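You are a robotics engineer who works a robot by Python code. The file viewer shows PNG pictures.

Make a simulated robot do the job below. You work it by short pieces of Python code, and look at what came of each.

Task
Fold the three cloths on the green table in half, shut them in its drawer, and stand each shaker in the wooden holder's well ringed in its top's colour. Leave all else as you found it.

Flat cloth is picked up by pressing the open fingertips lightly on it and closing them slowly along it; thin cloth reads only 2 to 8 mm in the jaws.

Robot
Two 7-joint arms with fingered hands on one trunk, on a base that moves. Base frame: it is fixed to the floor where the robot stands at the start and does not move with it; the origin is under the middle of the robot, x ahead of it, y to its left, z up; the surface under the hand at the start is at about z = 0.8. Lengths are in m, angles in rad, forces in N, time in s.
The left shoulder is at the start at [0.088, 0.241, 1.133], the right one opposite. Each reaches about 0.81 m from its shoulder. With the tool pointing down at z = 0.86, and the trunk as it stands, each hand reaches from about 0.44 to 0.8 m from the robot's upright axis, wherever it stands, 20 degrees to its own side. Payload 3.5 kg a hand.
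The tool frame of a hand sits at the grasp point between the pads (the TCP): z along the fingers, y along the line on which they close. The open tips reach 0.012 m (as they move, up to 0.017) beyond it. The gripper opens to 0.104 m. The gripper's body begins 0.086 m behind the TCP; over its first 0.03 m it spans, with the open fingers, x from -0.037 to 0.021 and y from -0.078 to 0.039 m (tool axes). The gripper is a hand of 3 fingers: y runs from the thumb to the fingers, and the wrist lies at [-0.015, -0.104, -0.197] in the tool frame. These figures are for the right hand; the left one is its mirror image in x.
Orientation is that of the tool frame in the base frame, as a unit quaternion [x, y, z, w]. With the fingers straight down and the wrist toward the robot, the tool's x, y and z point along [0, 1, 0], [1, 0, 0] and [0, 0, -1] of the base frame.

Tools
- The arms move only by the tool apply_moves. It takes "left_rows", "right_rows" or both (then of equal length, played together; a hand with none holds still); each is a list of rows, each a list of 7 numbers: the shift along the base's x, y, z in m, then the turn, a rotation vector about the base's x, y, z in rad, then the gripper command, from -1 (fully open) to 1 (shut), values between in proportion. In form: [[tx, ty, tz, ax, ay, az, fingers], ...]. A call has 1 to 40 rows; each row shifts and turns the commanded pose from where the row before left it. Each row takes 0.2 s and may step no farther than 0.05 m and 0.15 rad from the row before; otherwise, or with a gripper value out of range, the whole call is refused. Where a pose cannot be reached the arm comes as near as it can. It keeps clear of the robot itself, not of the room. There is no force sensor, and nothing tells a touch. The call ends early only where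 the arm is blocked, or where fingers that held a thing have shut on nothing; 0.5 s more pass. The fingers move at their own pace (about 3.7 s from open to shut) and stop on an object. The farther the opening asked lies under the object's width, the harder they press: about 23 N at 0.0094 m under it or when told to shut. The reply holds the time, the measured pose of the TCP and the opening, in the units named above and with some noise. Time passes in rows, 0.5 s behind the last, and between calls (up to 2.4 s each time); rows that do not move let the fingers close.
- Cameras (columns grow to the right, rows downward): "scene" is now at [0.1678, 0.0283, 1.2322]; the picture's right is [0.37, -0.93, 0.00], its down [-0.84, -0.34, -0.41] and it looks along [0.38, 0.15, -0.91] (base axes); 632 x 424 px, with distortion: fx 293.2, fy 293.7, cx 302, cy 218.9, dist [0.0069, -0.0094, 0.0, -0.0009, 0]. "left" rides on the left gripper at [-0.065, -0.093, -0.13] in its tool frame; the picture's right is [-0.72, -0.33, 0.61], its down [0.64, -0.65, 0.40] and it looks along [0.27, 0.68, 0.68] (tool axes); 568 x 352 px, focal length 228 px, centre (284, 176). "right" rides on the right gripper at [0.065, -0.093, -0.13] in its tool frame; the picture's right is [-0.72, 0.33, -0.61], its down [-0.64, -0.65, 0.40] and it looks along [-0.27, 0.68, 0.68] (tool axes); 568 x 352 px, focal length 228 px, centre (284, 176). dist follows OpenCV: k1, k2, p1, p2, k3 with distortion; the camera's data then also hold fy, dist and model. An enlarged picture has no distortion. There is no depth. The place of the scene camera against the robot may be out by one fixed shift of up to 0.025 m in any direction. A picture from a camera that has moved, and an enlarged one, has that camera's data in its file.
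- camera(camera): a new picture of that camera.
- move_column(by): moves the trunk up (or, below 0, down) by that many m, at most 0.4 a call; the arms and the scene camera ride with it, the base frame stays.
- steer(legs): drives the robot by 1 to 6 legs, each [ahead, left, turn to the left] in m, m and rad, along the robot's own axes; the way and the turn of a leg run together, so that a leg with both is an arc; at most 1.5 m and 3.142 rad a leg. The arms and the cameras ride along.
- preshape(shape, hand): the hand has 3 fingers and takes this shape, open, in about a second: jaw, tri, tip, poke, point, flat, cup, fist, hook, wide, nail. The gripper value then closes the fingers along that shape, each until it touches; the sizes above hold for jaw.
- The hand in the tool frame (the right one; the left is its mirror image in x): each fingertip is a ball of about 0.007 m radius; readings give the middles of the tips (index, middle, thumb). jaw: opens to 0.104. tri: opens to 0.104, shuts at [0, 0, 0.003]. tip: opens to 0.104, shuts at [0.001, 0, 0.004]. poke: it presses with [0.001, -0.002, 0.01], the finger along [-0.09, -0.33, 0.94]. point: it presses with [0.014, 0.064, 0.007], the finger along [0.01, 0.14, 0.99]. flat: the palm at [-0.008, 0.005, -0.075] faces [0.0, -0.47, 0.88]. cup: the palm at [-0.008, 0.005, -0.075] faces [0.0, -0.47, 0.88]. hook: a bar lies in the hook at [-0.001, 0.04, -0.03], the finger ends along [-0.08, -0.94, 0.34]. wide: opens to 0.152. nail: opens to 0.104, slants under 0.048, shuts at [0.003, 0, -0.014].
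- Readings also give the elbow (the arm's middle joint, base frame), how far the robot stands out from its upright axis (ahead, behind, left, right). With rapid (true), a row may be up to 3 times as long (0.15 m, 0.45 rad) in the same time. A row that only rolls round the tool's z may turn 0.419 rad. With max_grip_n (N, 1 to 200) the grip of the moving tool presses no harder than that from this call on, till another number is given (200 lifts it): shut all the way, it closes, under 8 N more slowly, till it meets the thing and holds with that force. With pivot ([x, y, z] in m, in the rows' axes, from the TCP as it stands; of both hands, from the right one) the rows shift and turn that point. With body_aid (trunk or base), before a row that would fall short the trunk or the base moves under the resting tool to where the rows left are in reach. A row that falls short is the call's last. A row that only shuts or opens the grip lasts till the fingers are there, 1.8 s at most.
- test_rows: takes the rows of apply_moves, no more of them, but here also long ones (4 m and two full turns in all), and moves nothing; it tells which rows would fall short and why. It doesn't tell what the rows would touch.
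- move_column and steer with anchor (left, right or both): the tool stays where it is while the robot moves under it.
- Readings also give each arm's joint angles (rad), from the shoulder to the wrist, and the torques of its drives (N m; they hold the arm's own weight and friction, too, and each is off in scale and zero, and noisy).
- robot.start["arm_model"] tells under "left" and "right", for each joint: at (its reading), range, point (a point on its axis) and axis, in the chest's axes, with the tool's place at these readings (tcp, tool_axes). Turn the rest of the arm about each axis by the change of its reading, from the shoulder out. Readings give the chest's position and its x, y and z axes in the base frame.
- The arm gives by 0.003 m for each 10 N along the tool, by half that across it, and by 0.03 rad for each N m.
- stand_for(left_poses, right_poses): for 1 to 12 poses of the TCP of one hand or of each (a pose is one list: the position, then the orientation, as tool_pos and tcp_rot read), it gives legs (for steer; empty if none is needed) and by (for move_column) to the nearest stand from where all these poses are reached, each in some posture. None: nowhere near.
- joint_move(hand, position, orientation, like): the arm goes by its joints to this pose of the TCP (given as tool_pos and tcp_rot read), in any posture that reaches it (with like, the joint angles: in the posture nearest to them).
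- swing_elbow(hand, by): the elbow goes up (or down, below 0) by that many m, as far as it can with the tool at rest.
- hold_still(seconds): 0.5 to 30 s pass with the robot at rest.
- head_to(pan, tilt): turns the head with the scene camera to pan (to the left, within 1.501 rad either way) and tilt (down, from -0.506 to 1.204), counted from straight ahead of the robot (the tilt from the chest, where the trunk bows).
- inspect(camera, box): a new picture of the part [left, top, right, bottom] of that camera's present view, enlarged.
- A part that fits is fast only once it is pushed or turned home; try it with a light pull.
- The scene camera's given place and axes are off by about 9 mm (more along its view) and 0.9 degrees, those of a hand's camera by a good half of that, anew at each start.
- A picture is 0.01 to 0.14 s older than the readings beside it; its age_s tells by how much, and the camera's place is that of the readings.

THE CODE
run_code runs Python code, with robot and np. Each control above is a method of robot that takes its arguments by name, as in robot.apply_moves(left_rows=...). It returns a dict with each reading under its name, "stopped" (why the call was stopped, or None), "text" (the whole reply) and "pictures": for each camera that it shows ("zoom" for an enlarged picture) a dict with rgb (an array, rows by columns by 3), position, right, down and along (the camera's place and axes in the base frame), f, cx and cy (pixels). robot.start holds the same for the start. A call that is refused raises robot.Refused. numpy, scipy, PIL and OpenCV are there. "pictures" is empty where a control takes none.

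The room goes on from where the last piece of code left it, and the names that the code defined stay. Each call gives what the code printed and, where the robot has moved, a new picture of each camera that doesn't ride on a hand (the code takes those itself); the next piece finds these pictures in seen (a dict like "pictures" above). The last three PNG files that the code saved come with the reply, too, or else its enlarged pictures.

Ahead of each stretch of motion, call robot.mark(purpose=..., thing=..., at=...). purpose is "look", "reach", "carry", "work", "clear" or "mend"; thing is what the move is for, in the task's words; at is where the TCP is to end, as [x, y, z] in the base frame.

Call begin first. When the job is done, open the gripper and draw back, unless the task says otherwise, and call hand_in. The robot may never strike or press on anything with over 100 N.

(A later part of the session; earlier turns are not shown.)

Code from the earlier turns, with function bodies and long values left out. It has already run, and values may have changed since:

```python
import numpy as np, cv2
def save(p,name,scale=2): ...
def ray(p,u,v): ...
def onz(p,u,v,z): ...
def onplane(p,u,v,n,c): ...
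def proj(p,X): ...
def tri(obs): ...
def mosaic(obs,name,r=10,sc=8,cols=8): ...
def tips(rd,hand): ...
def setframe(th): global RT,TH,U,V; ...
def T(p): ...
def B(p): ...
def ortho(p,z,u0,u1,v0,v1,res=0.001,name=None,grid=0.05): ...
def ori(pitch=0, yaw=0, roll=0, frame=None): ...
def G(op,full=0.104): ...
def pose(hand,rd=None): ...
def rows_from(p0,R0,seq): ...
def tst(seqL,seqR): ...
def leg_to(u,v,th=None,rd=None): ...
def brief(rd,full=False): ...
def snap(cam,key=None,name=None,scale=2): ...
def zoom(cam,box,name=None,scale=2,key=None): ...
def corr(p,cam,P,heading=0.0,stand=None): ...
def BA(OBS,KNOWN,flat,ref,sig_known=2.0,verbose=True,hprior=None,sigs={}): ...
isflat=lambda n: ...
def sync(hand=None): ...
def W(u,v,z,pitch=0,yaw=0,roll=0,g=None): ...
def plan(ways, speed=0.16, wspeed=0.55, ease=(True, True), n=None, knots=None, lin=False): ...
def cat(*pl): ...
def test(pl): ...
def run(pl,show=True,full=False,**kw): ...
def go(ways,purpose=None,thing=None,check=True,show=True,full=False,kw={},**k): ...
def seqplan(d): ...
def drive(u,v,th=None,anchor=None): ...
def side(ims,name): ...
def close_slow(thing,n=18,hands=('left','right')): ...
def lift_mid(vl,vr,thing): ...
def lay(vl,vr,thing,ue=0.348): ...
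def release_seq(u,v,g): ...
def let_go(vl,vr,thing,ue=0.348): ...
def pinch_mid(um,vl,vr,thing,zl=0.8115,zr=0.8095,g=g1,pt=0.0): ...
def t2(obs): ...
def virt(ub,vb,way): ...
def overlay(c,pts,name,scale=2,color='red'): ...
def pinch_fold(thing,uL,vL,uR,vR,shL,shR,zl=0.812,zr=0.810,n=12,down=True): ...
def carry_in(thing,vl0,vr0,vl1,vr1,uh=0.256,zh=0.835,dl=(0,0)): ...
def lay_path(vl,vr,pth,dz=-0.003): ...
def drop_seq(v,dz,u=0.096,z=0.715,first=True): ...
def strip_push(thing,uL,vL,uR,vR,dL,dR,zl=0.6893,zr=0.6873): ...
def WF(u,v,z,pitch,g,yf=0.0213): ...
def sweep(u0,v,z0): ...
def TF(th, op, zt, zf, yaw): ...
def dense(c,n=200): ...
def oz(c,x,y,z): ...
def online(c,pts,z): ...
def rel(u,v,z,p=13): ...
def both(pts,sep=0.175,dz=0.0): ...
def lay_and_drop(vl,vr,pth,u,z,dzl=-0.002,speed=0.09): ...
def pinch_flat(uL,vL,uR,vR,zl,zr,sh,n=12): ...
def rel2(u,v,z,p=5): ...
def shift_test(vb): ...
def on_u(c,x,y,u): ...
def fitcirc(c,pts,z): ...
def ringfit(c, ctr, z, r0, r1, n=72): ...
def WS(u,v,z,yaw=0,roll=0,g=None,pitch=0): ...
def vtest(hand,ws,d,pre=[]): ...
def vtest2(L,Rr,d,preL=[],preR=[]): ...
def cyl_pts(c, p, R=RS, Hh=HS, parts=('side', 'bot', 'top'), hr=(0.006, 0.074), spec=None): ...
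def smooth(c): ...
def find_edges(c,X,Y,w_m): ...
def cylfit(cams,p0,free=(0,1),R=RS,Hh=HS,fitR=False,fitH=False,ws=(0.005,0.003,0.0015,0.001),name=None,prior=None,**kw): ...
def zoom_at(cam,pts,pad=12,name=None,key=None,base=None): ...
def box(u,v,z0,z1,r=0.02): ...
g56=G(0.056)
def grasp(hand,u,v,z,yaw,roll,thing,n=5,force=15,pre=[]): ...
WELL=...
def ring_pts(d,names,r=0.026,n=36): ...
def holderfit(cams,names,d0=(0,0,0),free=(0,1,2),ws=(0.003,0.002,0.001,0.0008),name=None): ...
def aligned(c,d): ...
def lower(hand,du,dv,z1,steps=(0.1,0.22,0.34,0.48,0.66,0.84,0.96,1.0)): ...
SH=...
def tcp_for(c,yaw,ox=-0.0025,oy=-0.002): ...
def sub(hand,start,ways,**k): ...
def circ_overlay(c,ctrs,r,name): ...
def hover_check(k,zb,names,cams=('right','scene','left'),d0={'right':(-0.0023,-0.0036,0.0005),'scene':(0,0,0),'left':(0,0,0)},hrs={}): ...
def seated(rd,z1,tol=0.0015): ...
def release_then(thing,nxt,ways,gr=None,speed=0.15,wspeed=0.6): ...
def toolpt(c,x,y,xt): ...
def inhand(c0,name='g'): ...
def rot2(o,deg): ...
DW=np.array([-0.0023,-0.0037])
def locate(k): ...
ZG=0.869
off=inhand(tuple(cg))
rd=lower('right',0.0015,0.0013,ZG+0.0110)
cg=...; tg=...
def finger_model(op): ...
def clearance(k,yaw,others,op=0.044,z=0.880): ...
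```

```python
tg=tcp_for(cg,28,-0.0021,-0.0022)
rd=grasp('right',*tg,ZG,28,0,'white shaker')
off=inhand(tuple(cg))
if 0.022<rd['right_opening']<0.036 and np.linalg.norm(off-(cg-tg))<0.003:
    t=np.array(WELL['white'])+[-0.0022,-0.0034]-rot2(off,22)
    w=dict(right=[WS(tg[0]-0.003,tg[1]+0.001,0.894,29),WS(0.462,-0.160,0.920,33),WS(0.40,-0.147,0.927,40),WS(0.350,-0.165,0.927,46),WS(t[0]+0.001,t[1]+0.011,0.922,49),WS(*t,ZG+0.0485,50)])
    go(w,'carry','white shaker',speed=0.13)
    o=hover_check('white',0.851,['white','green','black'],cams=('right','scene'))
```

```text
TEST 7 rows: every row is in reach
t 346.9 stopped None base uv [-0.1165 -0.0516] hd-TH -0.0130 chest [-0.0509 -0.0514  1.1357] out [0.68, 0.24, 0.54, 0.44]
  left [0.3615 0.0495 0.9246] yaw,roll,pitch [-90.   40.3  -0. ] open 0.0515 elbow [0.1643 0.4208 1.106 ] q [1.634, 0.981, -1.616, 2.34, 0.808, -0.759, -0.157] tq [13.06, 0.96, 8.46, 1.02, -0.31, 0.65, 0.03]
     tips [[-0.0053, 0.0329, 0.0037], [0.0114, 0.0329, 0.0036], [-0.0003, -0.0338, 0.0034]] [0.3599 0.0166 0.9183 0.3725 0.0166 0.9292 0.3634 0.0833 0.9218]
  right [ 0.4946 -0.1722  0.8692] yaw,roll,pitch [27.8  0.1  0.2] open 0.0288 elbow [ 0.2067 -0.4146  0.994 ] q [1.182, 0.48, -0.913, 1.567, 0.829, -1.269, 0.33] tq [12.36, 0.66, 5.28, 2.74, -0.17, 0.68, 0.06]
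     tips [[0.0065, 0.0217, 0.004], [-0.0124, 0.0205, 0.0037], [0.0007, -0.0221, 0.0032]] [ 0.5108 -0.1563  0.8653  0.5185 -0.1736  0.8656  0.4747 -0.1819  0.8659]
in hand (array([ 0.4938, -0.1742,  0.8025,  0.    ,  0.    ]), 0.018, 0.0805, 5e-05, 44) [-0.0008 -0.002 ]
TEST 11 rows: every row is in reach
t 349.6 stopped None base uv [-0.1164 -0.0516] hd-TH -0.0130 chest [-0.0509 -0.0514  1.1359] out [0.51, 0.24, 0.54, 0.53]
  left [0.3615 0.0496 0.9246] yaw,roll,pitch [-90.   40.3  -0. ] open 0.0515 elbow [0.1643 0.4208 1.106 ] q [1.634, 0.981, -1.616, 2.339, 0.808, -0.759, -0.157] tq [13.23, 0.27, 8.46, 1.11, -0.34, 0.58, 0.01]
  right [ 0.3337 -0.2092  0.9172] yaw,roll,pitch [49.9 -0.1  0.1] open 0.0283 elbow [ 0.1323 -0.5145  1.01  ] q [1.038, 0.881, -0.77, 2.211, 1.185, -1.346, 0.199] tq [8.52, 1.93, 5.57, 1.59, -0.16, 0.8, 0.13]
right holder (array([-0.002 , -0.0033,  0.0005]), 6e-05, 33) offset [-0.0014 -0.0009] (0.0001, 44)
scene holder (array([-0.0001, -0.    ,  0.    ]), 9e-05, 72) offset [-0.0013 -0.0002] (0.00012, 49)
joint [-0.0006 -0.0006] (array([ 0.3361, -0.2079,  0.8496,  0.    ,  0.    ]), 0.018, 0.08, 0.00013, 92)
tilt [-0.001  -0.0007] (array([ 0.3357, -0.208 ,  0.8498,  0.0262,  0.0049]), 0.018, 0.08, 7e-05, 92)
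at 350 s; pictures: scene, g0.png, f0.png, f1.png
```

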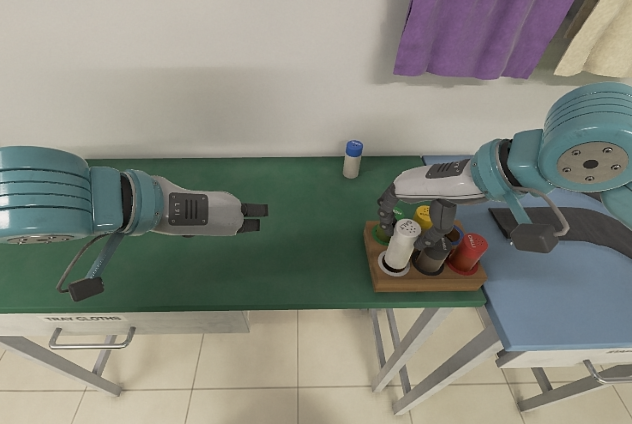

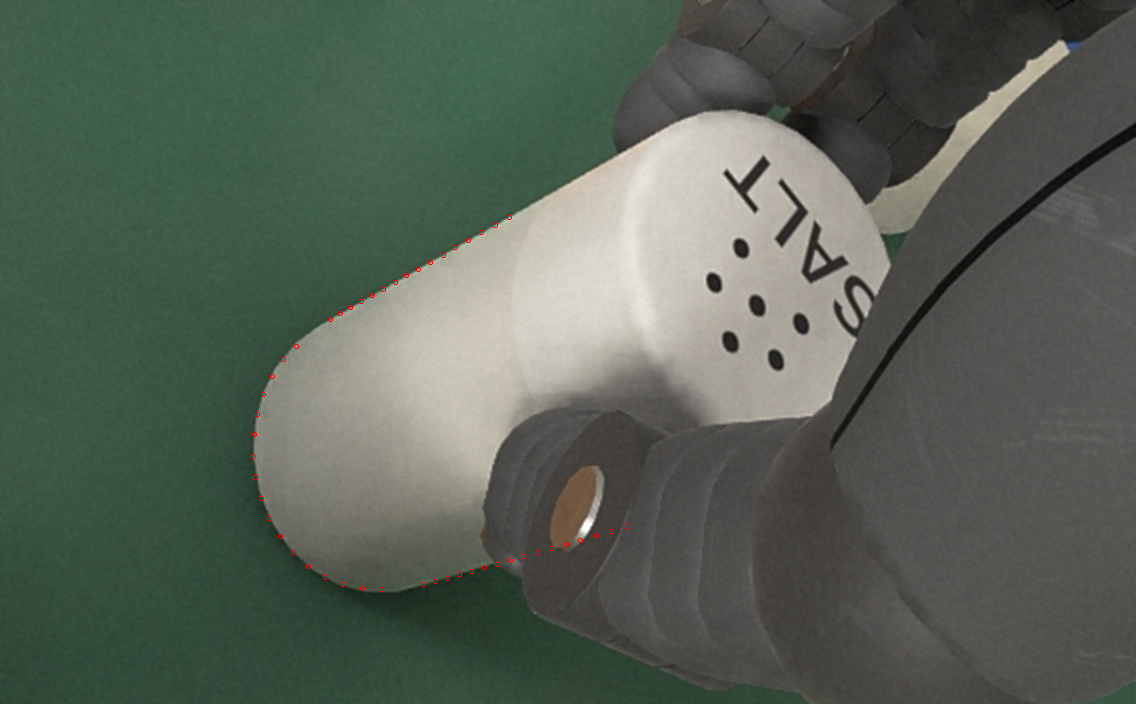

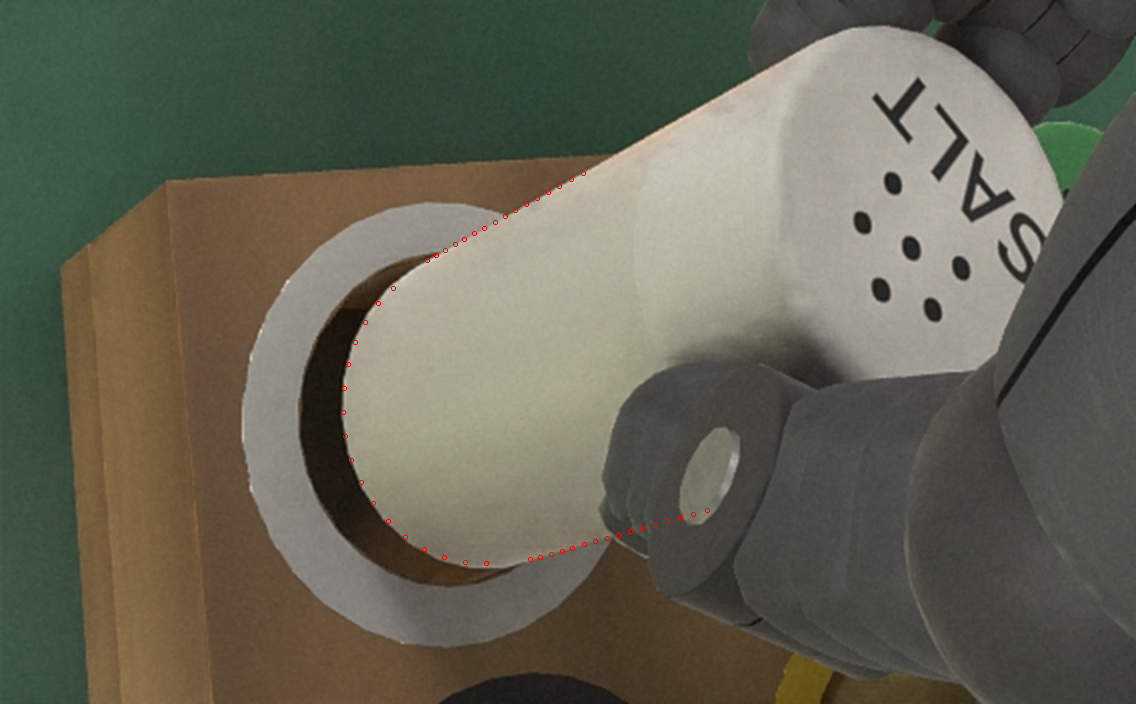

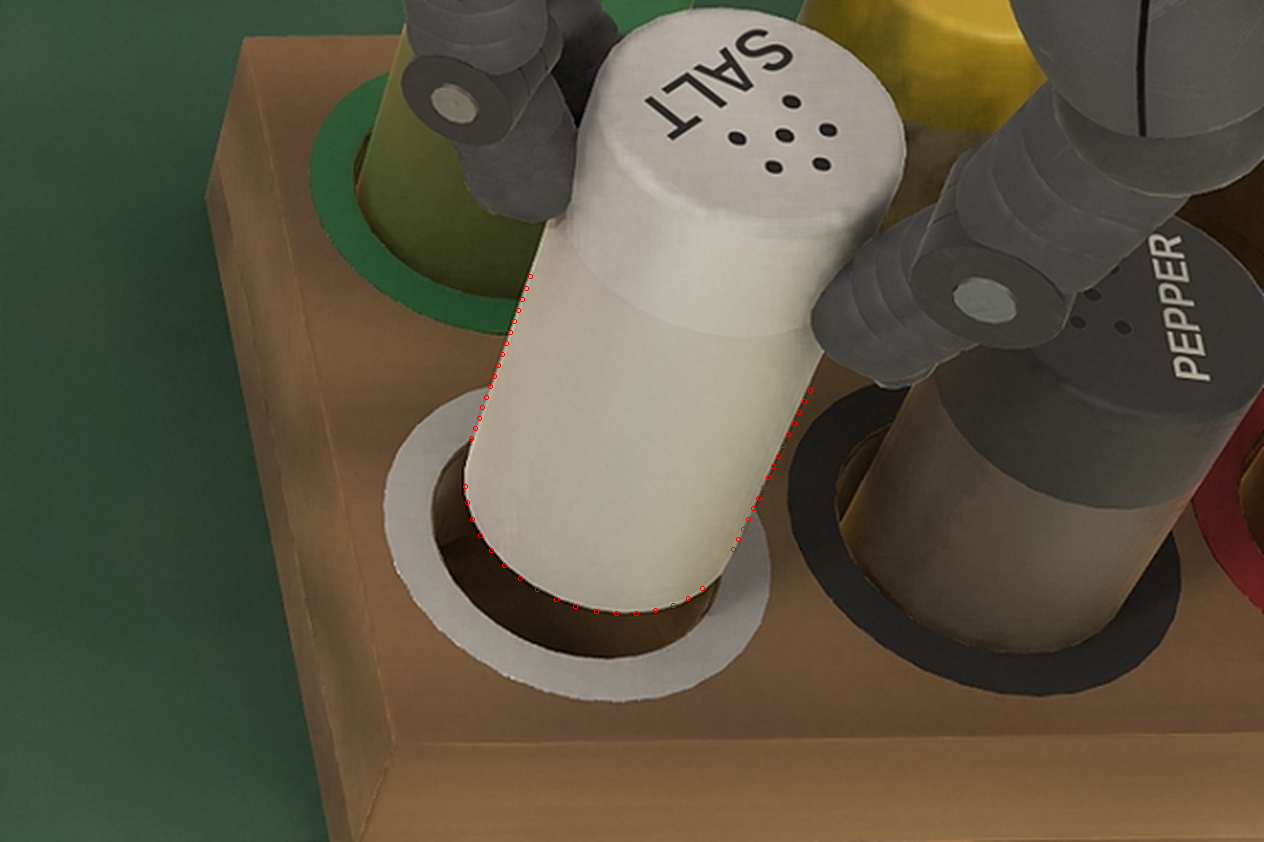

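```python
rd=lower('right',0.0010,0.0006,ZG+0.0110)
RB=zoom_at('scene',box(*WELL['white'],0.84,0.89,0.028),pad=3,name='in.png')
if seated(rd,ZG+0.0110,0.0025):
    tg=tcp_for(np.array(SH['blue'])+DW+[0.0003,0.0003],-10,-0.0021,-0.0022)
    release_then('white shaker','blue shaker',[WS(0.36,-0.203,0.932,44,0,G(0.047),1),WS(0.47,-0.185,0.93,16,0,g56,8),WS(0.565,-0.176,0.912,-6,0,g56,13),WS(tg[0]-0.009,tg[1],0.895,-10,0,g56,12)],gr=G(0.042),speed=0.15)
    cg=locate('blue');TZ=zoom('scene',[310,20,520,190],name='tz.png')
```

```text
t 351.4 stopped None base uv [-0.1165 -0.0516] hd-TH -0.0130 chest [-0.0511 -0.0514  1.136 ] out [0.51, 0.24, 0.54, 0.53]
  left [0.3614 0.0495 0.9247] yaw,roll,pitch [-90.   40.3  -0. ] open 0.0515 elbow [0.1643 0.4208 1.106 ] q [1.634, 0.979, -1.616, 2.339, 0.808, -0.759, -0.157] tq [12.81, 0.87, 8.64, 0.89, -0.38, 0.72, 0.03]
     tips [[-0.0053, 0.0329, 0.0037], [0.0114, 0.0329, 0.0036], [-0.0003, -0.0338, 0.0034]] [0.3597 0.0166 0.9184 0.3724 0.0166 0.9293 0.3633 0.0833 0.9219]
  right [ 0.3349 -0.2081  0.8809] yaw,roll,pitch [49.9 -0.1  0.1] open 0.0283 elbow [ 0.1212 -0.5134  0.996 ] q [0.955, 0.883, -0.805, 2.189, 1.107, -1.267, 0.169] tq [7.37, 2.85, 4.87, 1.48, -0.17, 0.71, -0.01]
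     tips [[0.0065, 0.0217, 0.004], [-0.0108, 0.0217, 0.0044], [0.0, -0.0219, 0.0028]] [ 0.344  -0.1874  0.8769  0.3572 -0.1985  0.8765  0.3208 -0.2249  0.8781]
lag 0.0009 open 0.0283
TEST 16 rows: every row is in reach
t 355.8 stopped None base uv [-0.1165 -0.0516] hd-TH -0.0130 chest [-0.0509 -0.0514  1.1359] out [0.78, 0.24, 0.54, 0.36]
  left [0.3615 0.0495 0.9246] yaw,roll,pitch [-90.   40.3  -0. ] open 0.0515 elbow [0.1643 0.4208 1.106 ] q [1.634, 0.979, -1.616, 2.339, 0.808, -0.759, -0.157] tq [13.12, 1.18, 8.75, 0.79, -0.27, 0.76, -0.02]
  right [ 0.6019 -0.1759  0.8951] yaw,roll,pitch [-9.9 -0.1 12. ] open 0.0549 elbow [ 0.2406 -0.3322  1.0109] q [1.29, 0.199, -0.93, 1.19, 0.251, -1.292, 0.915] tq [13.97, -0.05, 4.23, 3.39, -0.77, 0.67, 0.13]
blue (array([ 0.6094, -0.1763,  0.8025,  0.    ,  0.    ]), 0.018, 0.0805, 3e-05, 66) (array([ 0.6093, -0.1763,  0.8026,  0.    ,  0.    ]), 0.018, 0.0805, 4e-05, 66)
at 356 s; pictures: scene, in.png, loc0.png, tz.png
```

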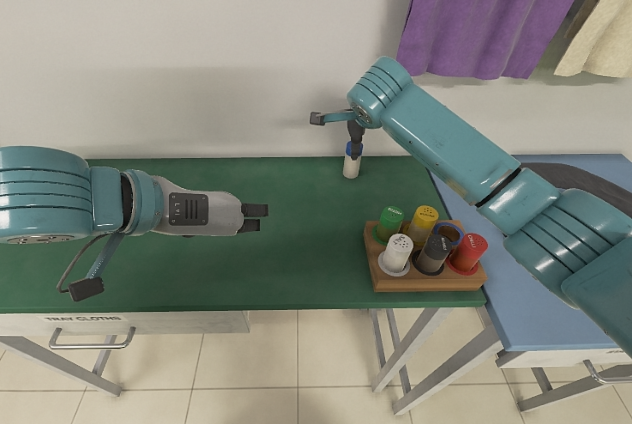

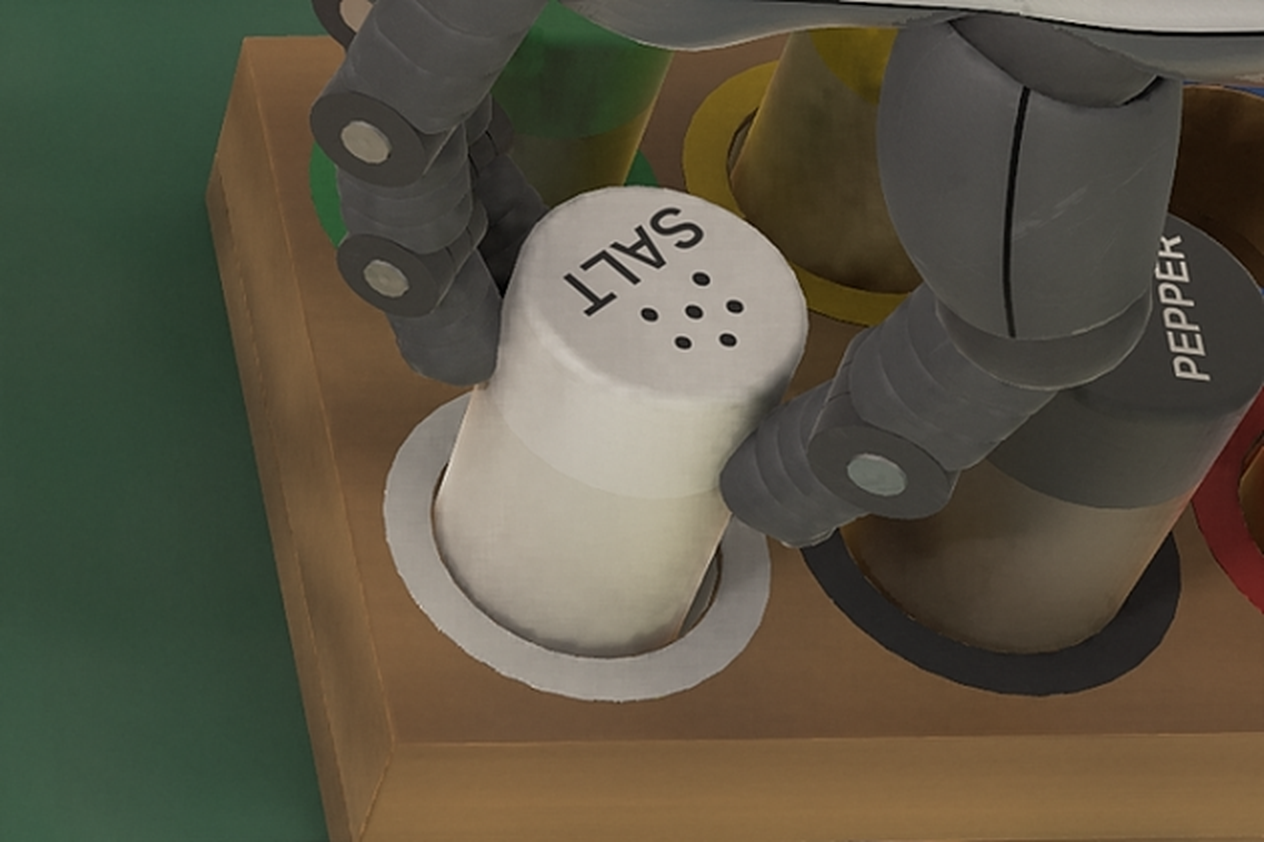

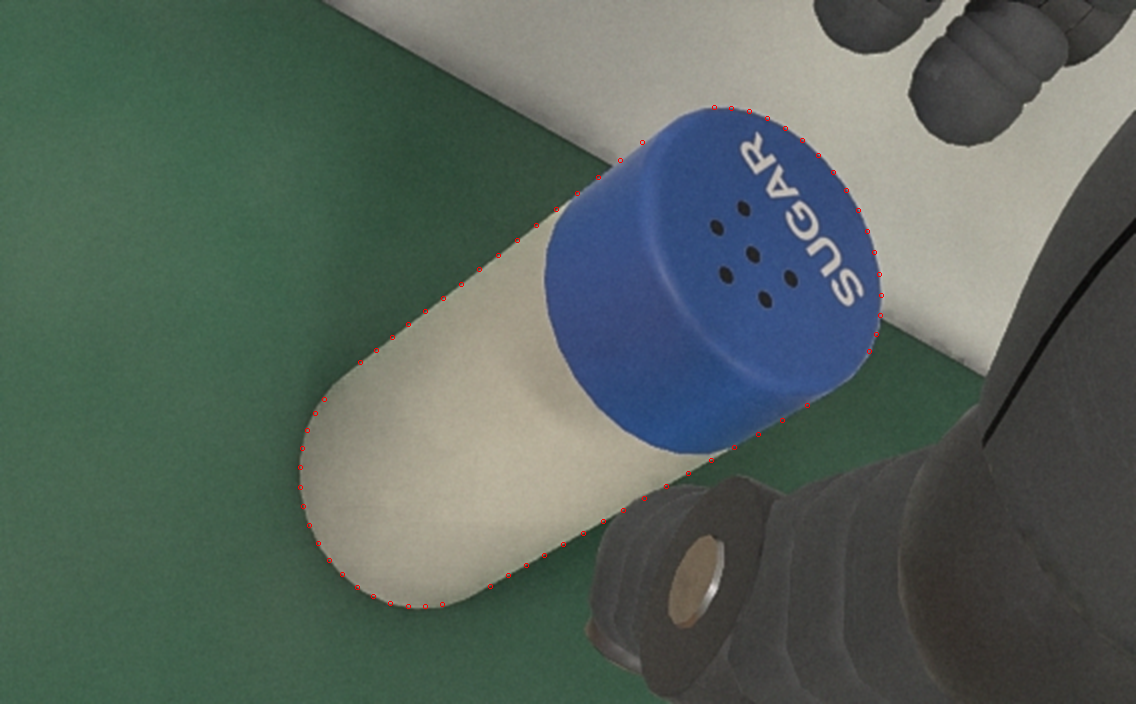

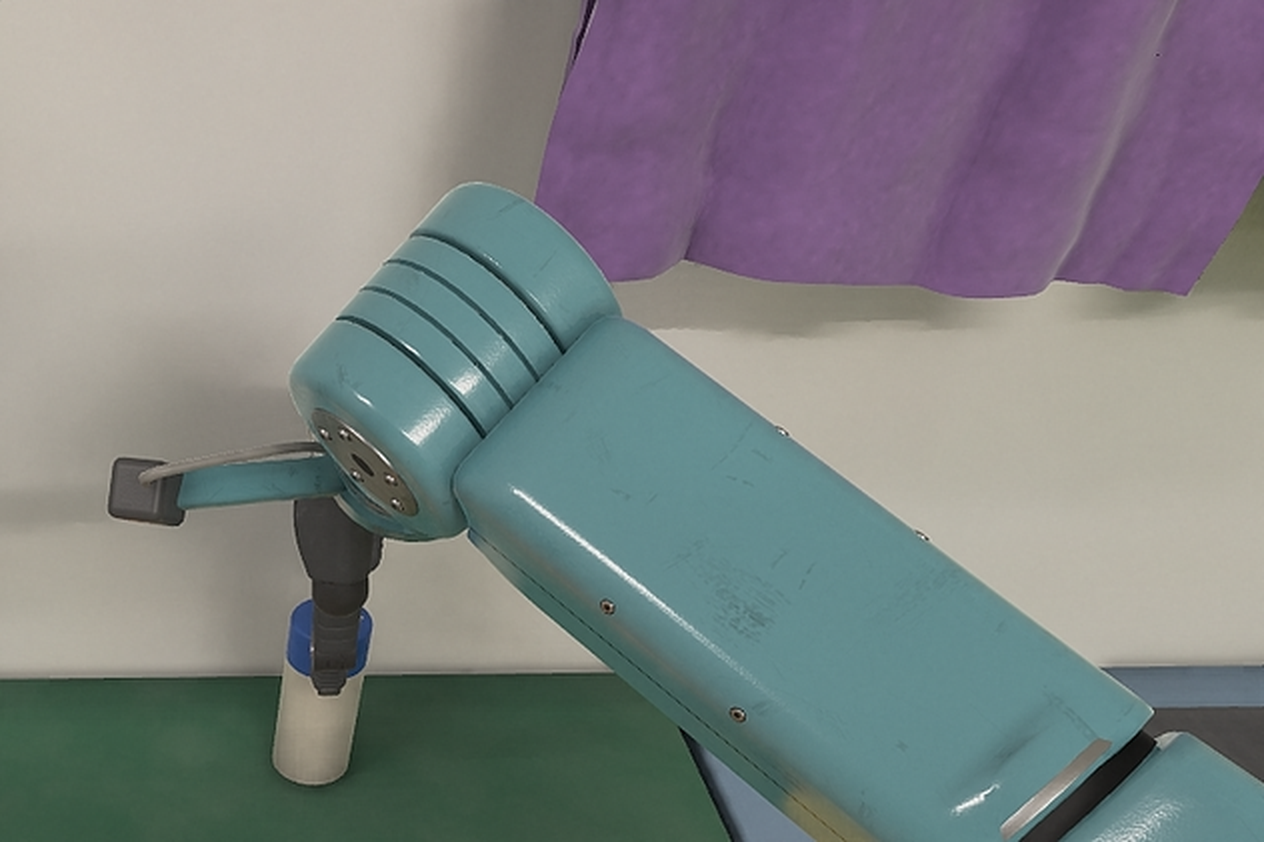

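```python
tg=tcp_for(cg,-10,-0.0021,-0.002)
rd=grasp('right',*tg,ZG,-10,0,'blue shaker',pre=[WS(tg[0]-0.002,tg[1],0.884,-10,0,G(0.054),7)])
off=inhand(tuple(cg))
if rd and 0.022<rd['right_opening']<0.036 and np.linalg.norm(off-(cg-tg))<0.003:
    t=np.array(WELL['blue'])+[-0.0020,-0.0034]-rot2(off,48)
    w=dict(right=[WS(tg[0]-0.006,tg[1]+0.001,0.881,-10),WS(0.565,-0.185,0.902,-4),WS(0.50,-0.245,0.921,13),WS(0.443,-0.310,0.926,30),WS(t[0]+0.013,t[1]-0.001,0.921,37),WS(*t,ZG+0.0485,38)])
    go(w,'carry','blue shaker',speed=0.14)
    o=hover_check('blue',0.851,['blue','red','yellow'],cams=('right','scene'))
```

```text
TEST 7 rows: every row is in reach
t 358.9 stopped None base uv [-0.1165 -0.0516] hd-TH -0.0130 chest [-0.051  -0.0514  1.1359] out [0.79, 0.24, 0.54, 0.32]
  left [0.3615 0.0496 0.9246] yaw,roll,pitch [-90.   40.3  -0. ] open 0.0515 elbow [0.1643 0.4208 1.106 ] q [1.634, 0.979, -1.616, 2.339, 0.808, -0.759, -0.157] tq [13.13, 0.72, 8.62, 0.94, -0.32, 0.69, 0.02]
     tips [[-0.0053, 0.0329, 0.0037], [0.0114, 0.0329, 0.0036], [-0.0003, -0.0338, 0.0034]] [0.3598 0.0167 0.9183 0.3725 0.0167 0.9292 0.3634 0.0834 0.9218]
  right [ 0.6112 -0.1753  0.8692] yaw,roll,pitch [-9.9 -0.1 -0.1] open 0.0277 elbow [ 0.2545 -0.2927  1.04  ] q [1.395, 0.063, -0.88, 0.796, 0.414, -1.239, 0.737] tq [15.19, -0.49, 3.14, 3.62, -0.43, 0.49, 0.06]
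     tips [[0.0067, 0.0201, 0.0038], [-0.0125, 0.0212, 0.0042], [-0.0002, -0.0233, 0.0033]] [ 0.6321 -0.1722  0.8654  0.6299 -0.1913  0.865   0.5882 -0.1715  0.8659]
in hand (array([ 0.6094, -0.1756,  0.8025,  0.    ,  0.    ]), 0.018, 0.0805, 0.00012, 41) [-0.0018 -0.0003]
TEST 13 rows: every row is in reach
t 361.9 stopped None base uv [-0.1164 -0.0516] hd-TH -0.0130 chest [-0.051  -0.0515  1.1365] out [0.58, 0.24, 0.54, 0.56]
  left [0.3615 0.0496 0.9243] yaw,roll,pitch [-90.   40.3  -0. ] open 0.0515 elbow [0.1643 0.4208 1.106 ] q [1.63, 0.979, -1.618, 2.339, 0.806, -0.757, -0.157] tq [13.24, 0.34, 8.74, 1.06, -0.31, 0.59, -0.02]
  right [ 0.3955 -0.3217  0.9176] yaw,roll,pitch [37.8  0.  -0. ] open 0.0274 elbow [ 0.0998 -0.5387  1.019 ] q [0.937, 0.998, -0.567, 1.955, 1.258, -1.306, 0.01] tq [9.28, 3.34, 5.78, 1.54, 0.22, 0.64, 0.07]
right holder (array([-0.0021, -0.0035,  0.0005]), 0.00011, 40) offset [-0.0015  0.0002] (0.00013, 41)
scene holder (array([-0.0001, -0.0002,  0.    ]), 0.0001, 34) offset [-0.0012  0.0008] (6e-05, 49)
joint [-0.0006  0.0003] (array([ 0.3965, -0.3186,  0.85  ,  0.    ,  0.    ]), 0.018, 0.08, 0.00014, 92)
tilt [-0.0013  0.0007] (array([ 0.3958, -0.3182,  0.8502,  0.038 , -0.0232]), 0.018, 0.08, 0.0001, 90)
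at 362 s; pictures: scene, g0.png, f0.png, f1.png
```

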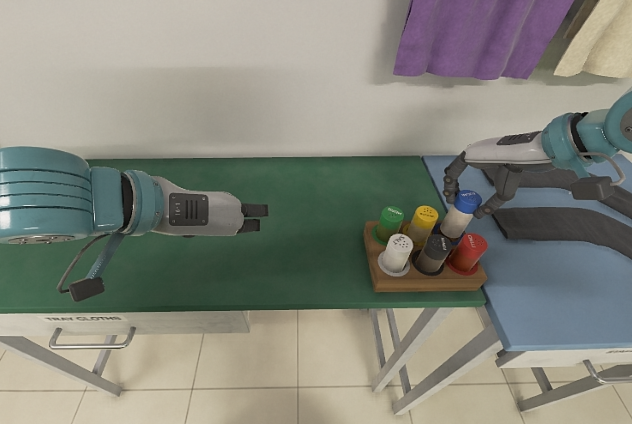

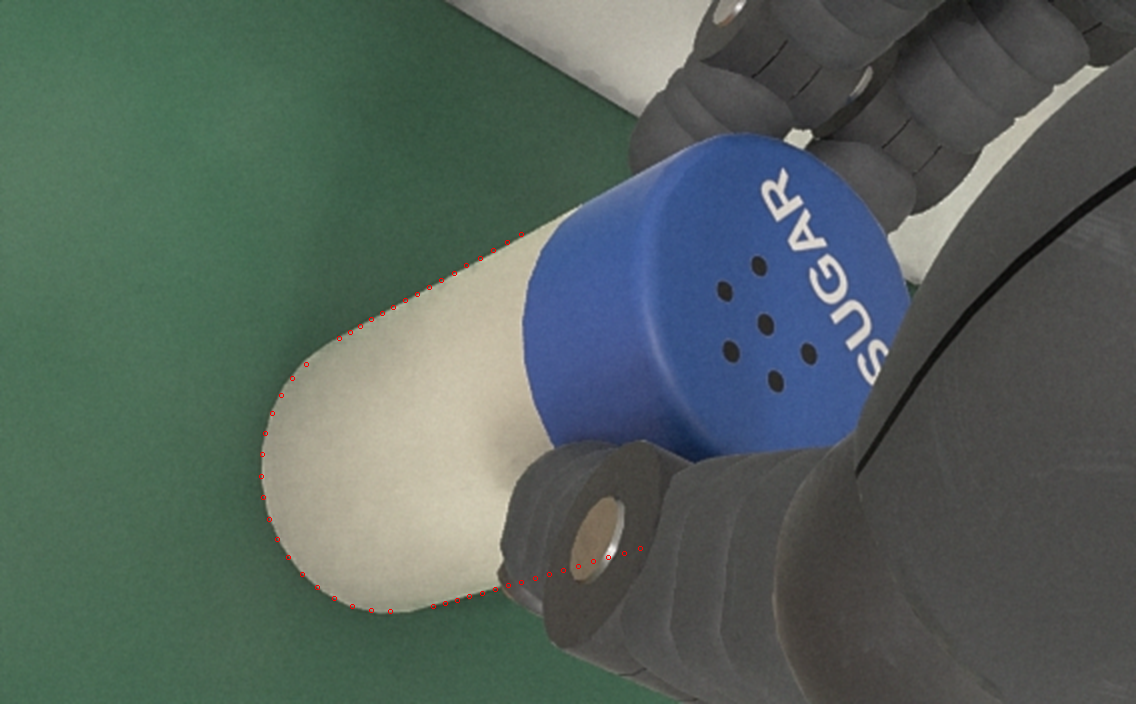

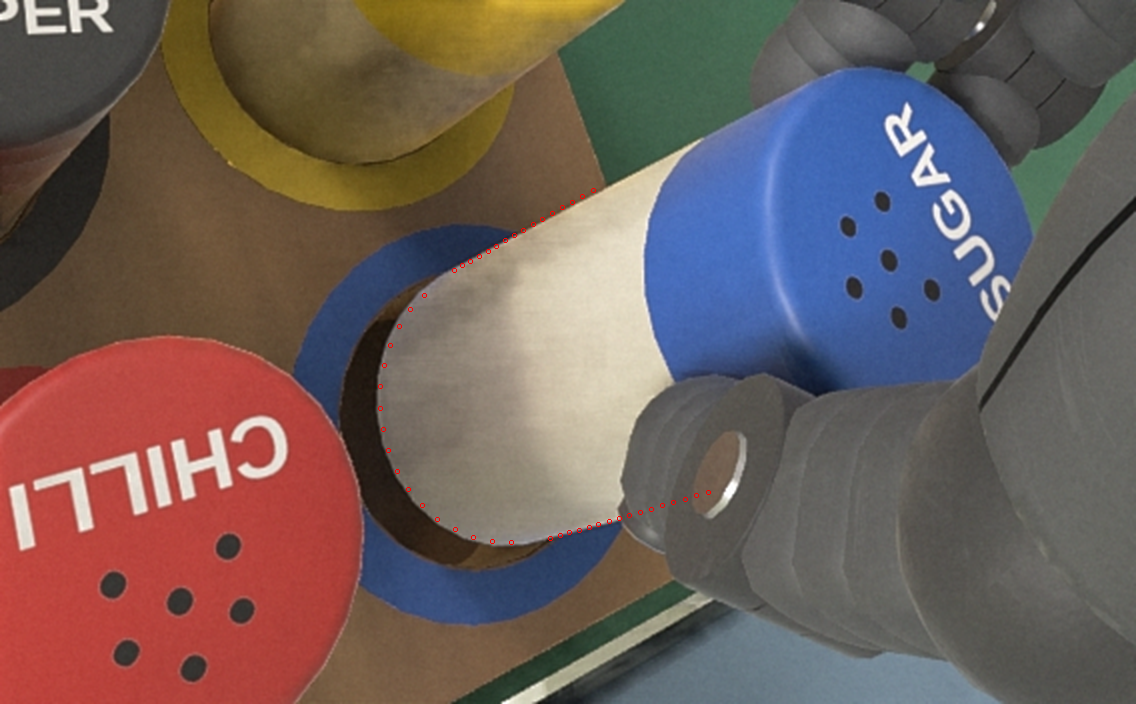

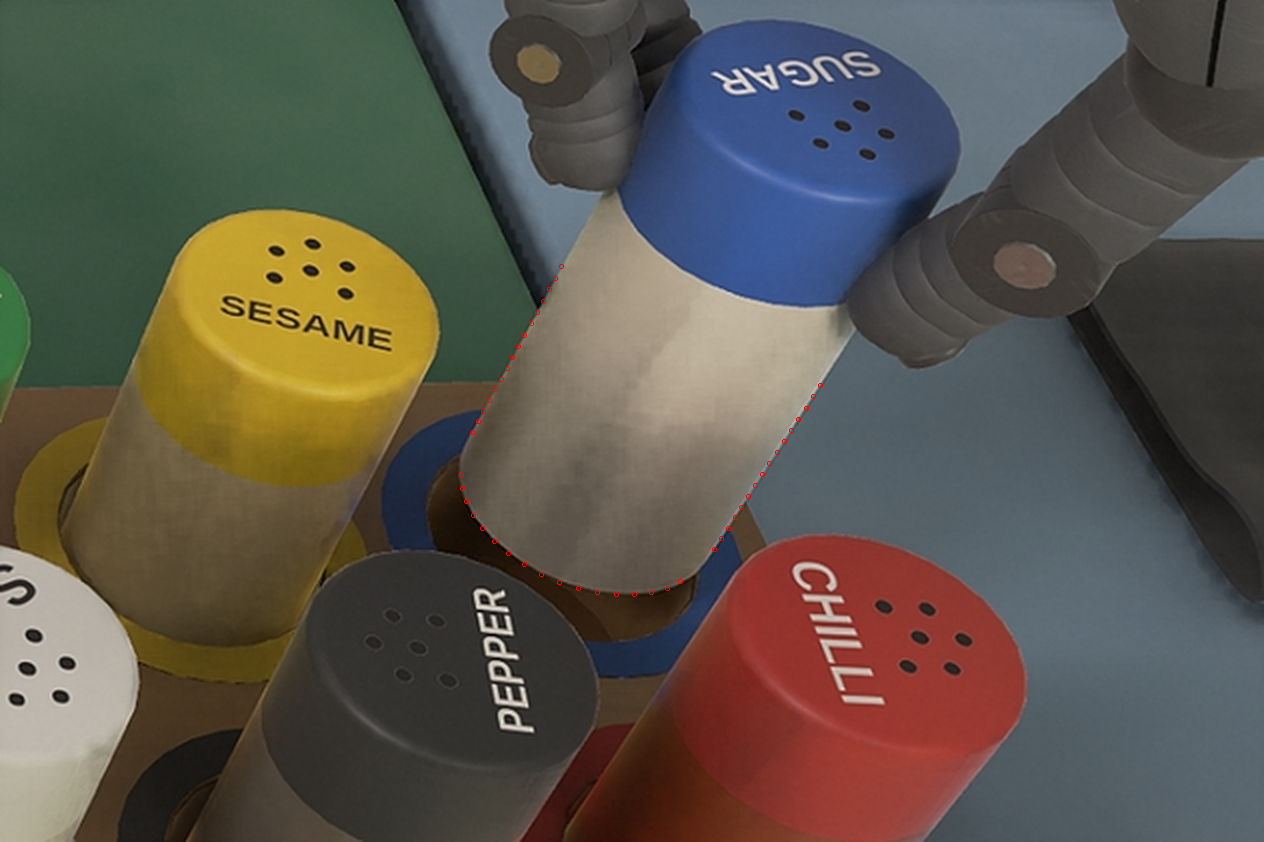

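```python
rd=lower('right',0.0010,-0.0005,ZG+0.0110)
RB=zoom_at('scene',box(*WELL['blue'],0.84,0.89,0.028),pad=3,name='in.png')
if seated(rd,ZG+0.0110,0.0025):
    release_then('blue shaker',None,[WS(0.392,-0.328,0.945,37,0,G(0.055)),WS(0.35,-0.39,0.985,33,0,G(0.08)),WS(0.30,-0.46,1.0,28,0,-1)],gr=G(0.042),speed=0.16)
    F1=zoom_at('scene',box(0.337,-0.207,0.8,0.9,0.035)+box(0.397,-0.319,0.8,0.9,0.035)+box(0.337,-0.319,0.8,0.9,0.035),pad=3,name='fin.png')
    FL=zoom('left',[235,15,345,145],name='finl.png')
```

```text
t 363.8 stopped None base uv [-0.1165 -0.0516] hd-TH -0.0130 chest [-0.0513 -0.0513  1.1365] out [0.58, 0.24, 0.54, 0.56]
  left [0.3613 0.0496 0.9247] yaw,roll,pitch [-90.   40.3  -0. ] open 0.0515 elbow [0.1643 0.4208 1.106 ] q [1.632, 0.979, -1.618, 2.339, 0.806, -0.757, -0.157] tq [12.6, 0.68, 8.68, 0.66, -0.34, 0.72, 0.06]
     tips [[-0.0053, 0.0329, 0.0037], [0.0114, 0.0329, 0.0036], [-0.0003, -0.0338, 0.0034]] [0.3597 0.0167 0.9184 0.3724 0.0167 0.9293 0.3633 0.0834 0.9219]
  right [ 0.3968 -0.321   0.8809] yaw,roll,pitch [37.8  0.1 -0.1] open 0.0274 elbow [ 0.0918 -0.5374  1.007 ] q [0.857, 0.99, -0.588, 1.934, 1.208, -1.22, -0.017] tq [7.61, 3.66, 5.07, 1.59, -0.21, 0.51, 0.02]
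     tips [[0.0067, 0.0201, 0.0038], [-0.0112, 0.0199, 0.0039], [-0.0002, -0.0233, 0.0033]] [ 0.4086 -0.3034  0.8771  0.4194 -0.3177  0.877   0.3785 -0.3354  0.8776]
lag 0.0009 open 0.0274
TEST 13 rows: every row is in reach
t 367.7 stopped None base uv [-0.1164 -0.0516] hd-TH -0.0130 chest [-0.0511 -0.0514  1.1367] out [0.5, 0.24, 0.54, 0.6]
  left [0.3615 0.0496 0.9244] yaw,roll,pitch [-90.   40.3  -0. ] open 0.0515 elbow [0.1643 0.4208 1.106 ] q [1.63, 0.979, -1.618, 2.337, 0.806, -0.757, -0.157] tq [13.11, 0.29, 8.75, 1.01, -0.25, 0.59, 0.04]
  right [ 0.2995 -0.4605  0.9998] yaw,roll,pitch [27.7 -0.1  0.2] open 0.1028 elbow [-0.0598 -0.5832  1.211 ] q [0.768, 1.88, -0.545, 2.079, 1.951, -0.853, -0.216] tq [2.91, 5.77, 5.99, -1.34, 0.14, 0.58, 0.12]
at 368 s; pictures: scene, in.png, fin.png, finl.png
```

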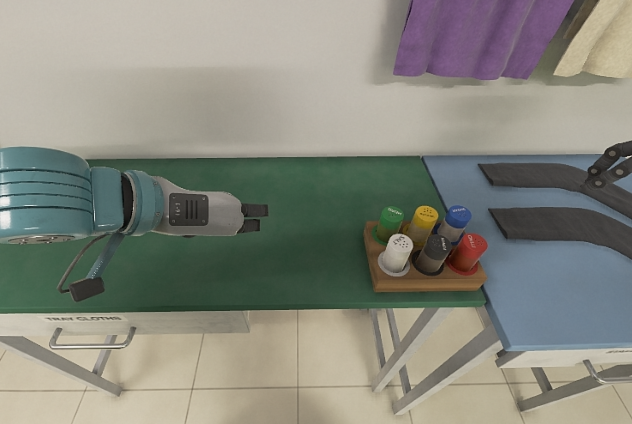

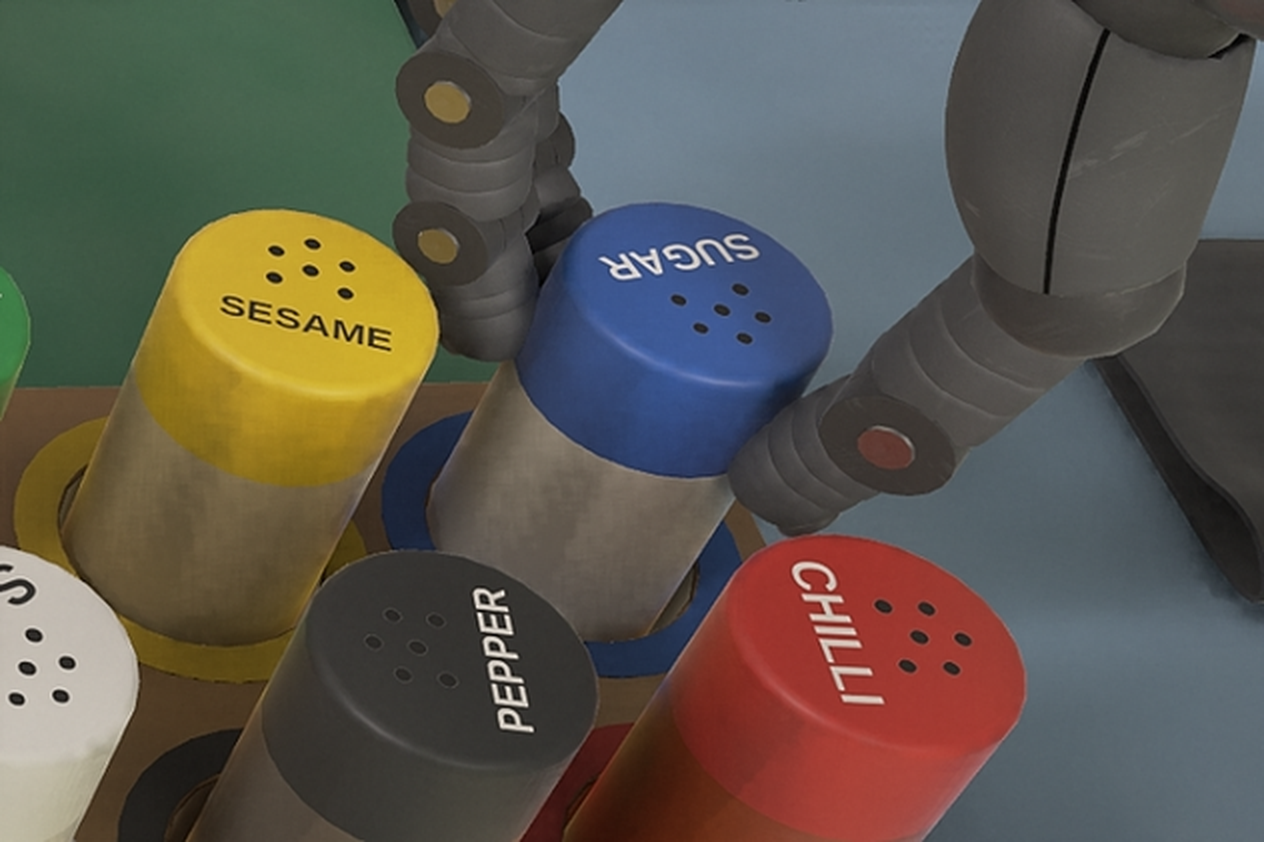

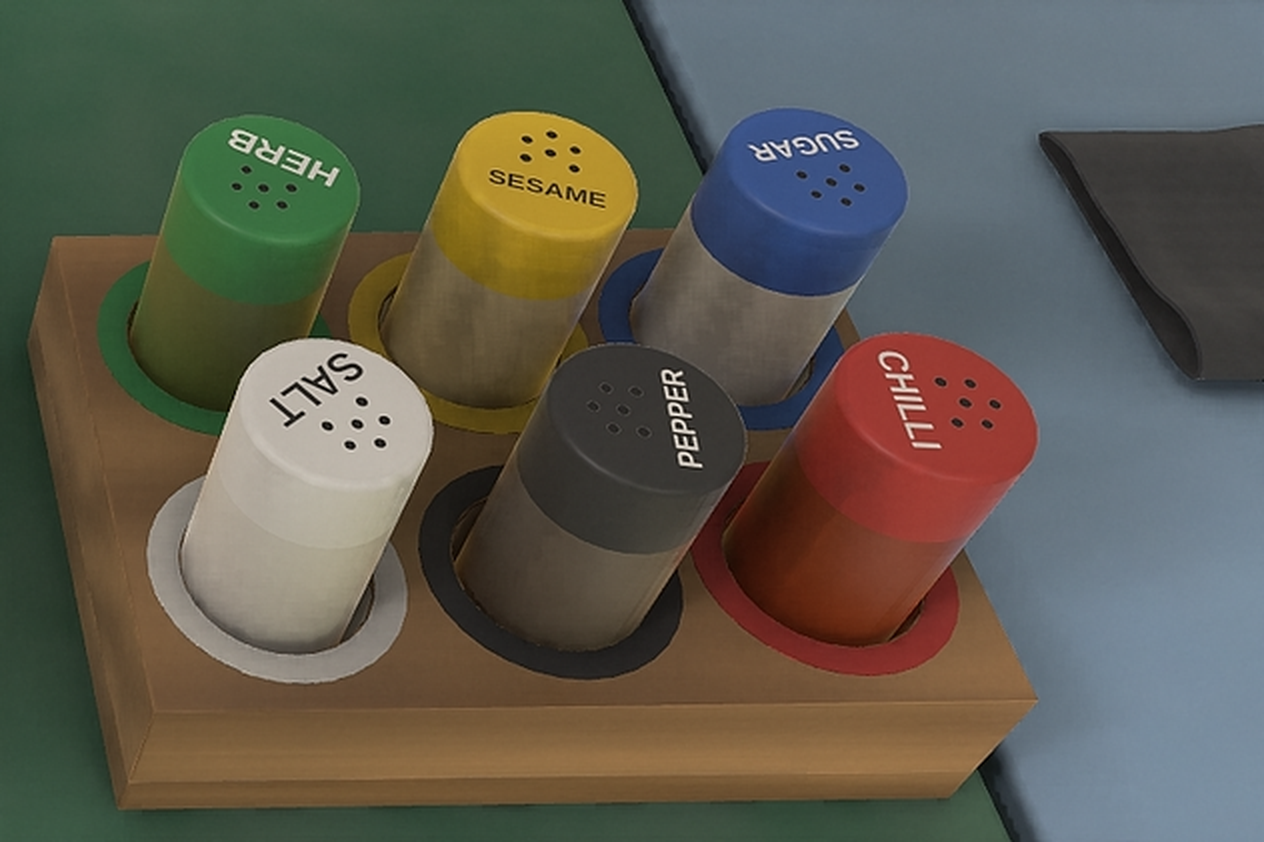

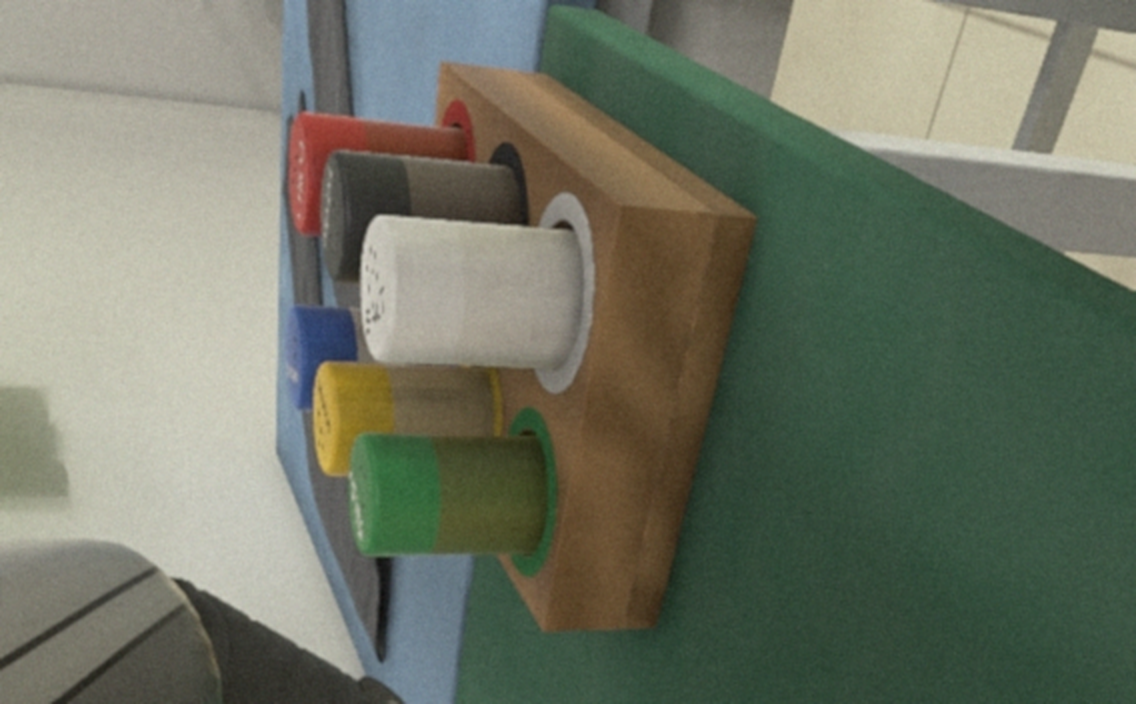

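```python
print('holder shift',holderfit([F1],list(WELL),free=(0,1)))
cl=aligned(FL,holderfit([FL],['white','green'],free=(0,1,2),ws=(0.005,0.003,0.002,0.001))[0])
for k in WELL: print(k,cylfit([F1,cl],[*WELL[k],0.8135,0,0],free=(0,1,2),R=0.018,Hh=0.0805,parts=('side','top'),hr=(0.055,0.076),ws=(0.003,0.002,0.001))[0])
D=zoom('scene',[0,270,270,400],name='d.png');S=snap('scene',name='s.png')
```

```text
holder shift (array([ 0.    , -0.0001,  0.    ]), 0.0001, 133)
green [ 0.3984 -0.2078  0.813   0.      0.    ]
yellow [ 0.3969 -0.2634  0.815   0.      0.    ]
blue [ 0.3998 -0.3203  0.8121  0.      0.    ]
white [ 0.3375 -0.2063  0.8148  0.      0.    ]
black [ 0.3351 -0.2637  0.8149  0.      0.    ]
red [ 0.3368 -0.3184  0.815   0.      0.    ]
at 368 s; pictures: d.png, s.png
```

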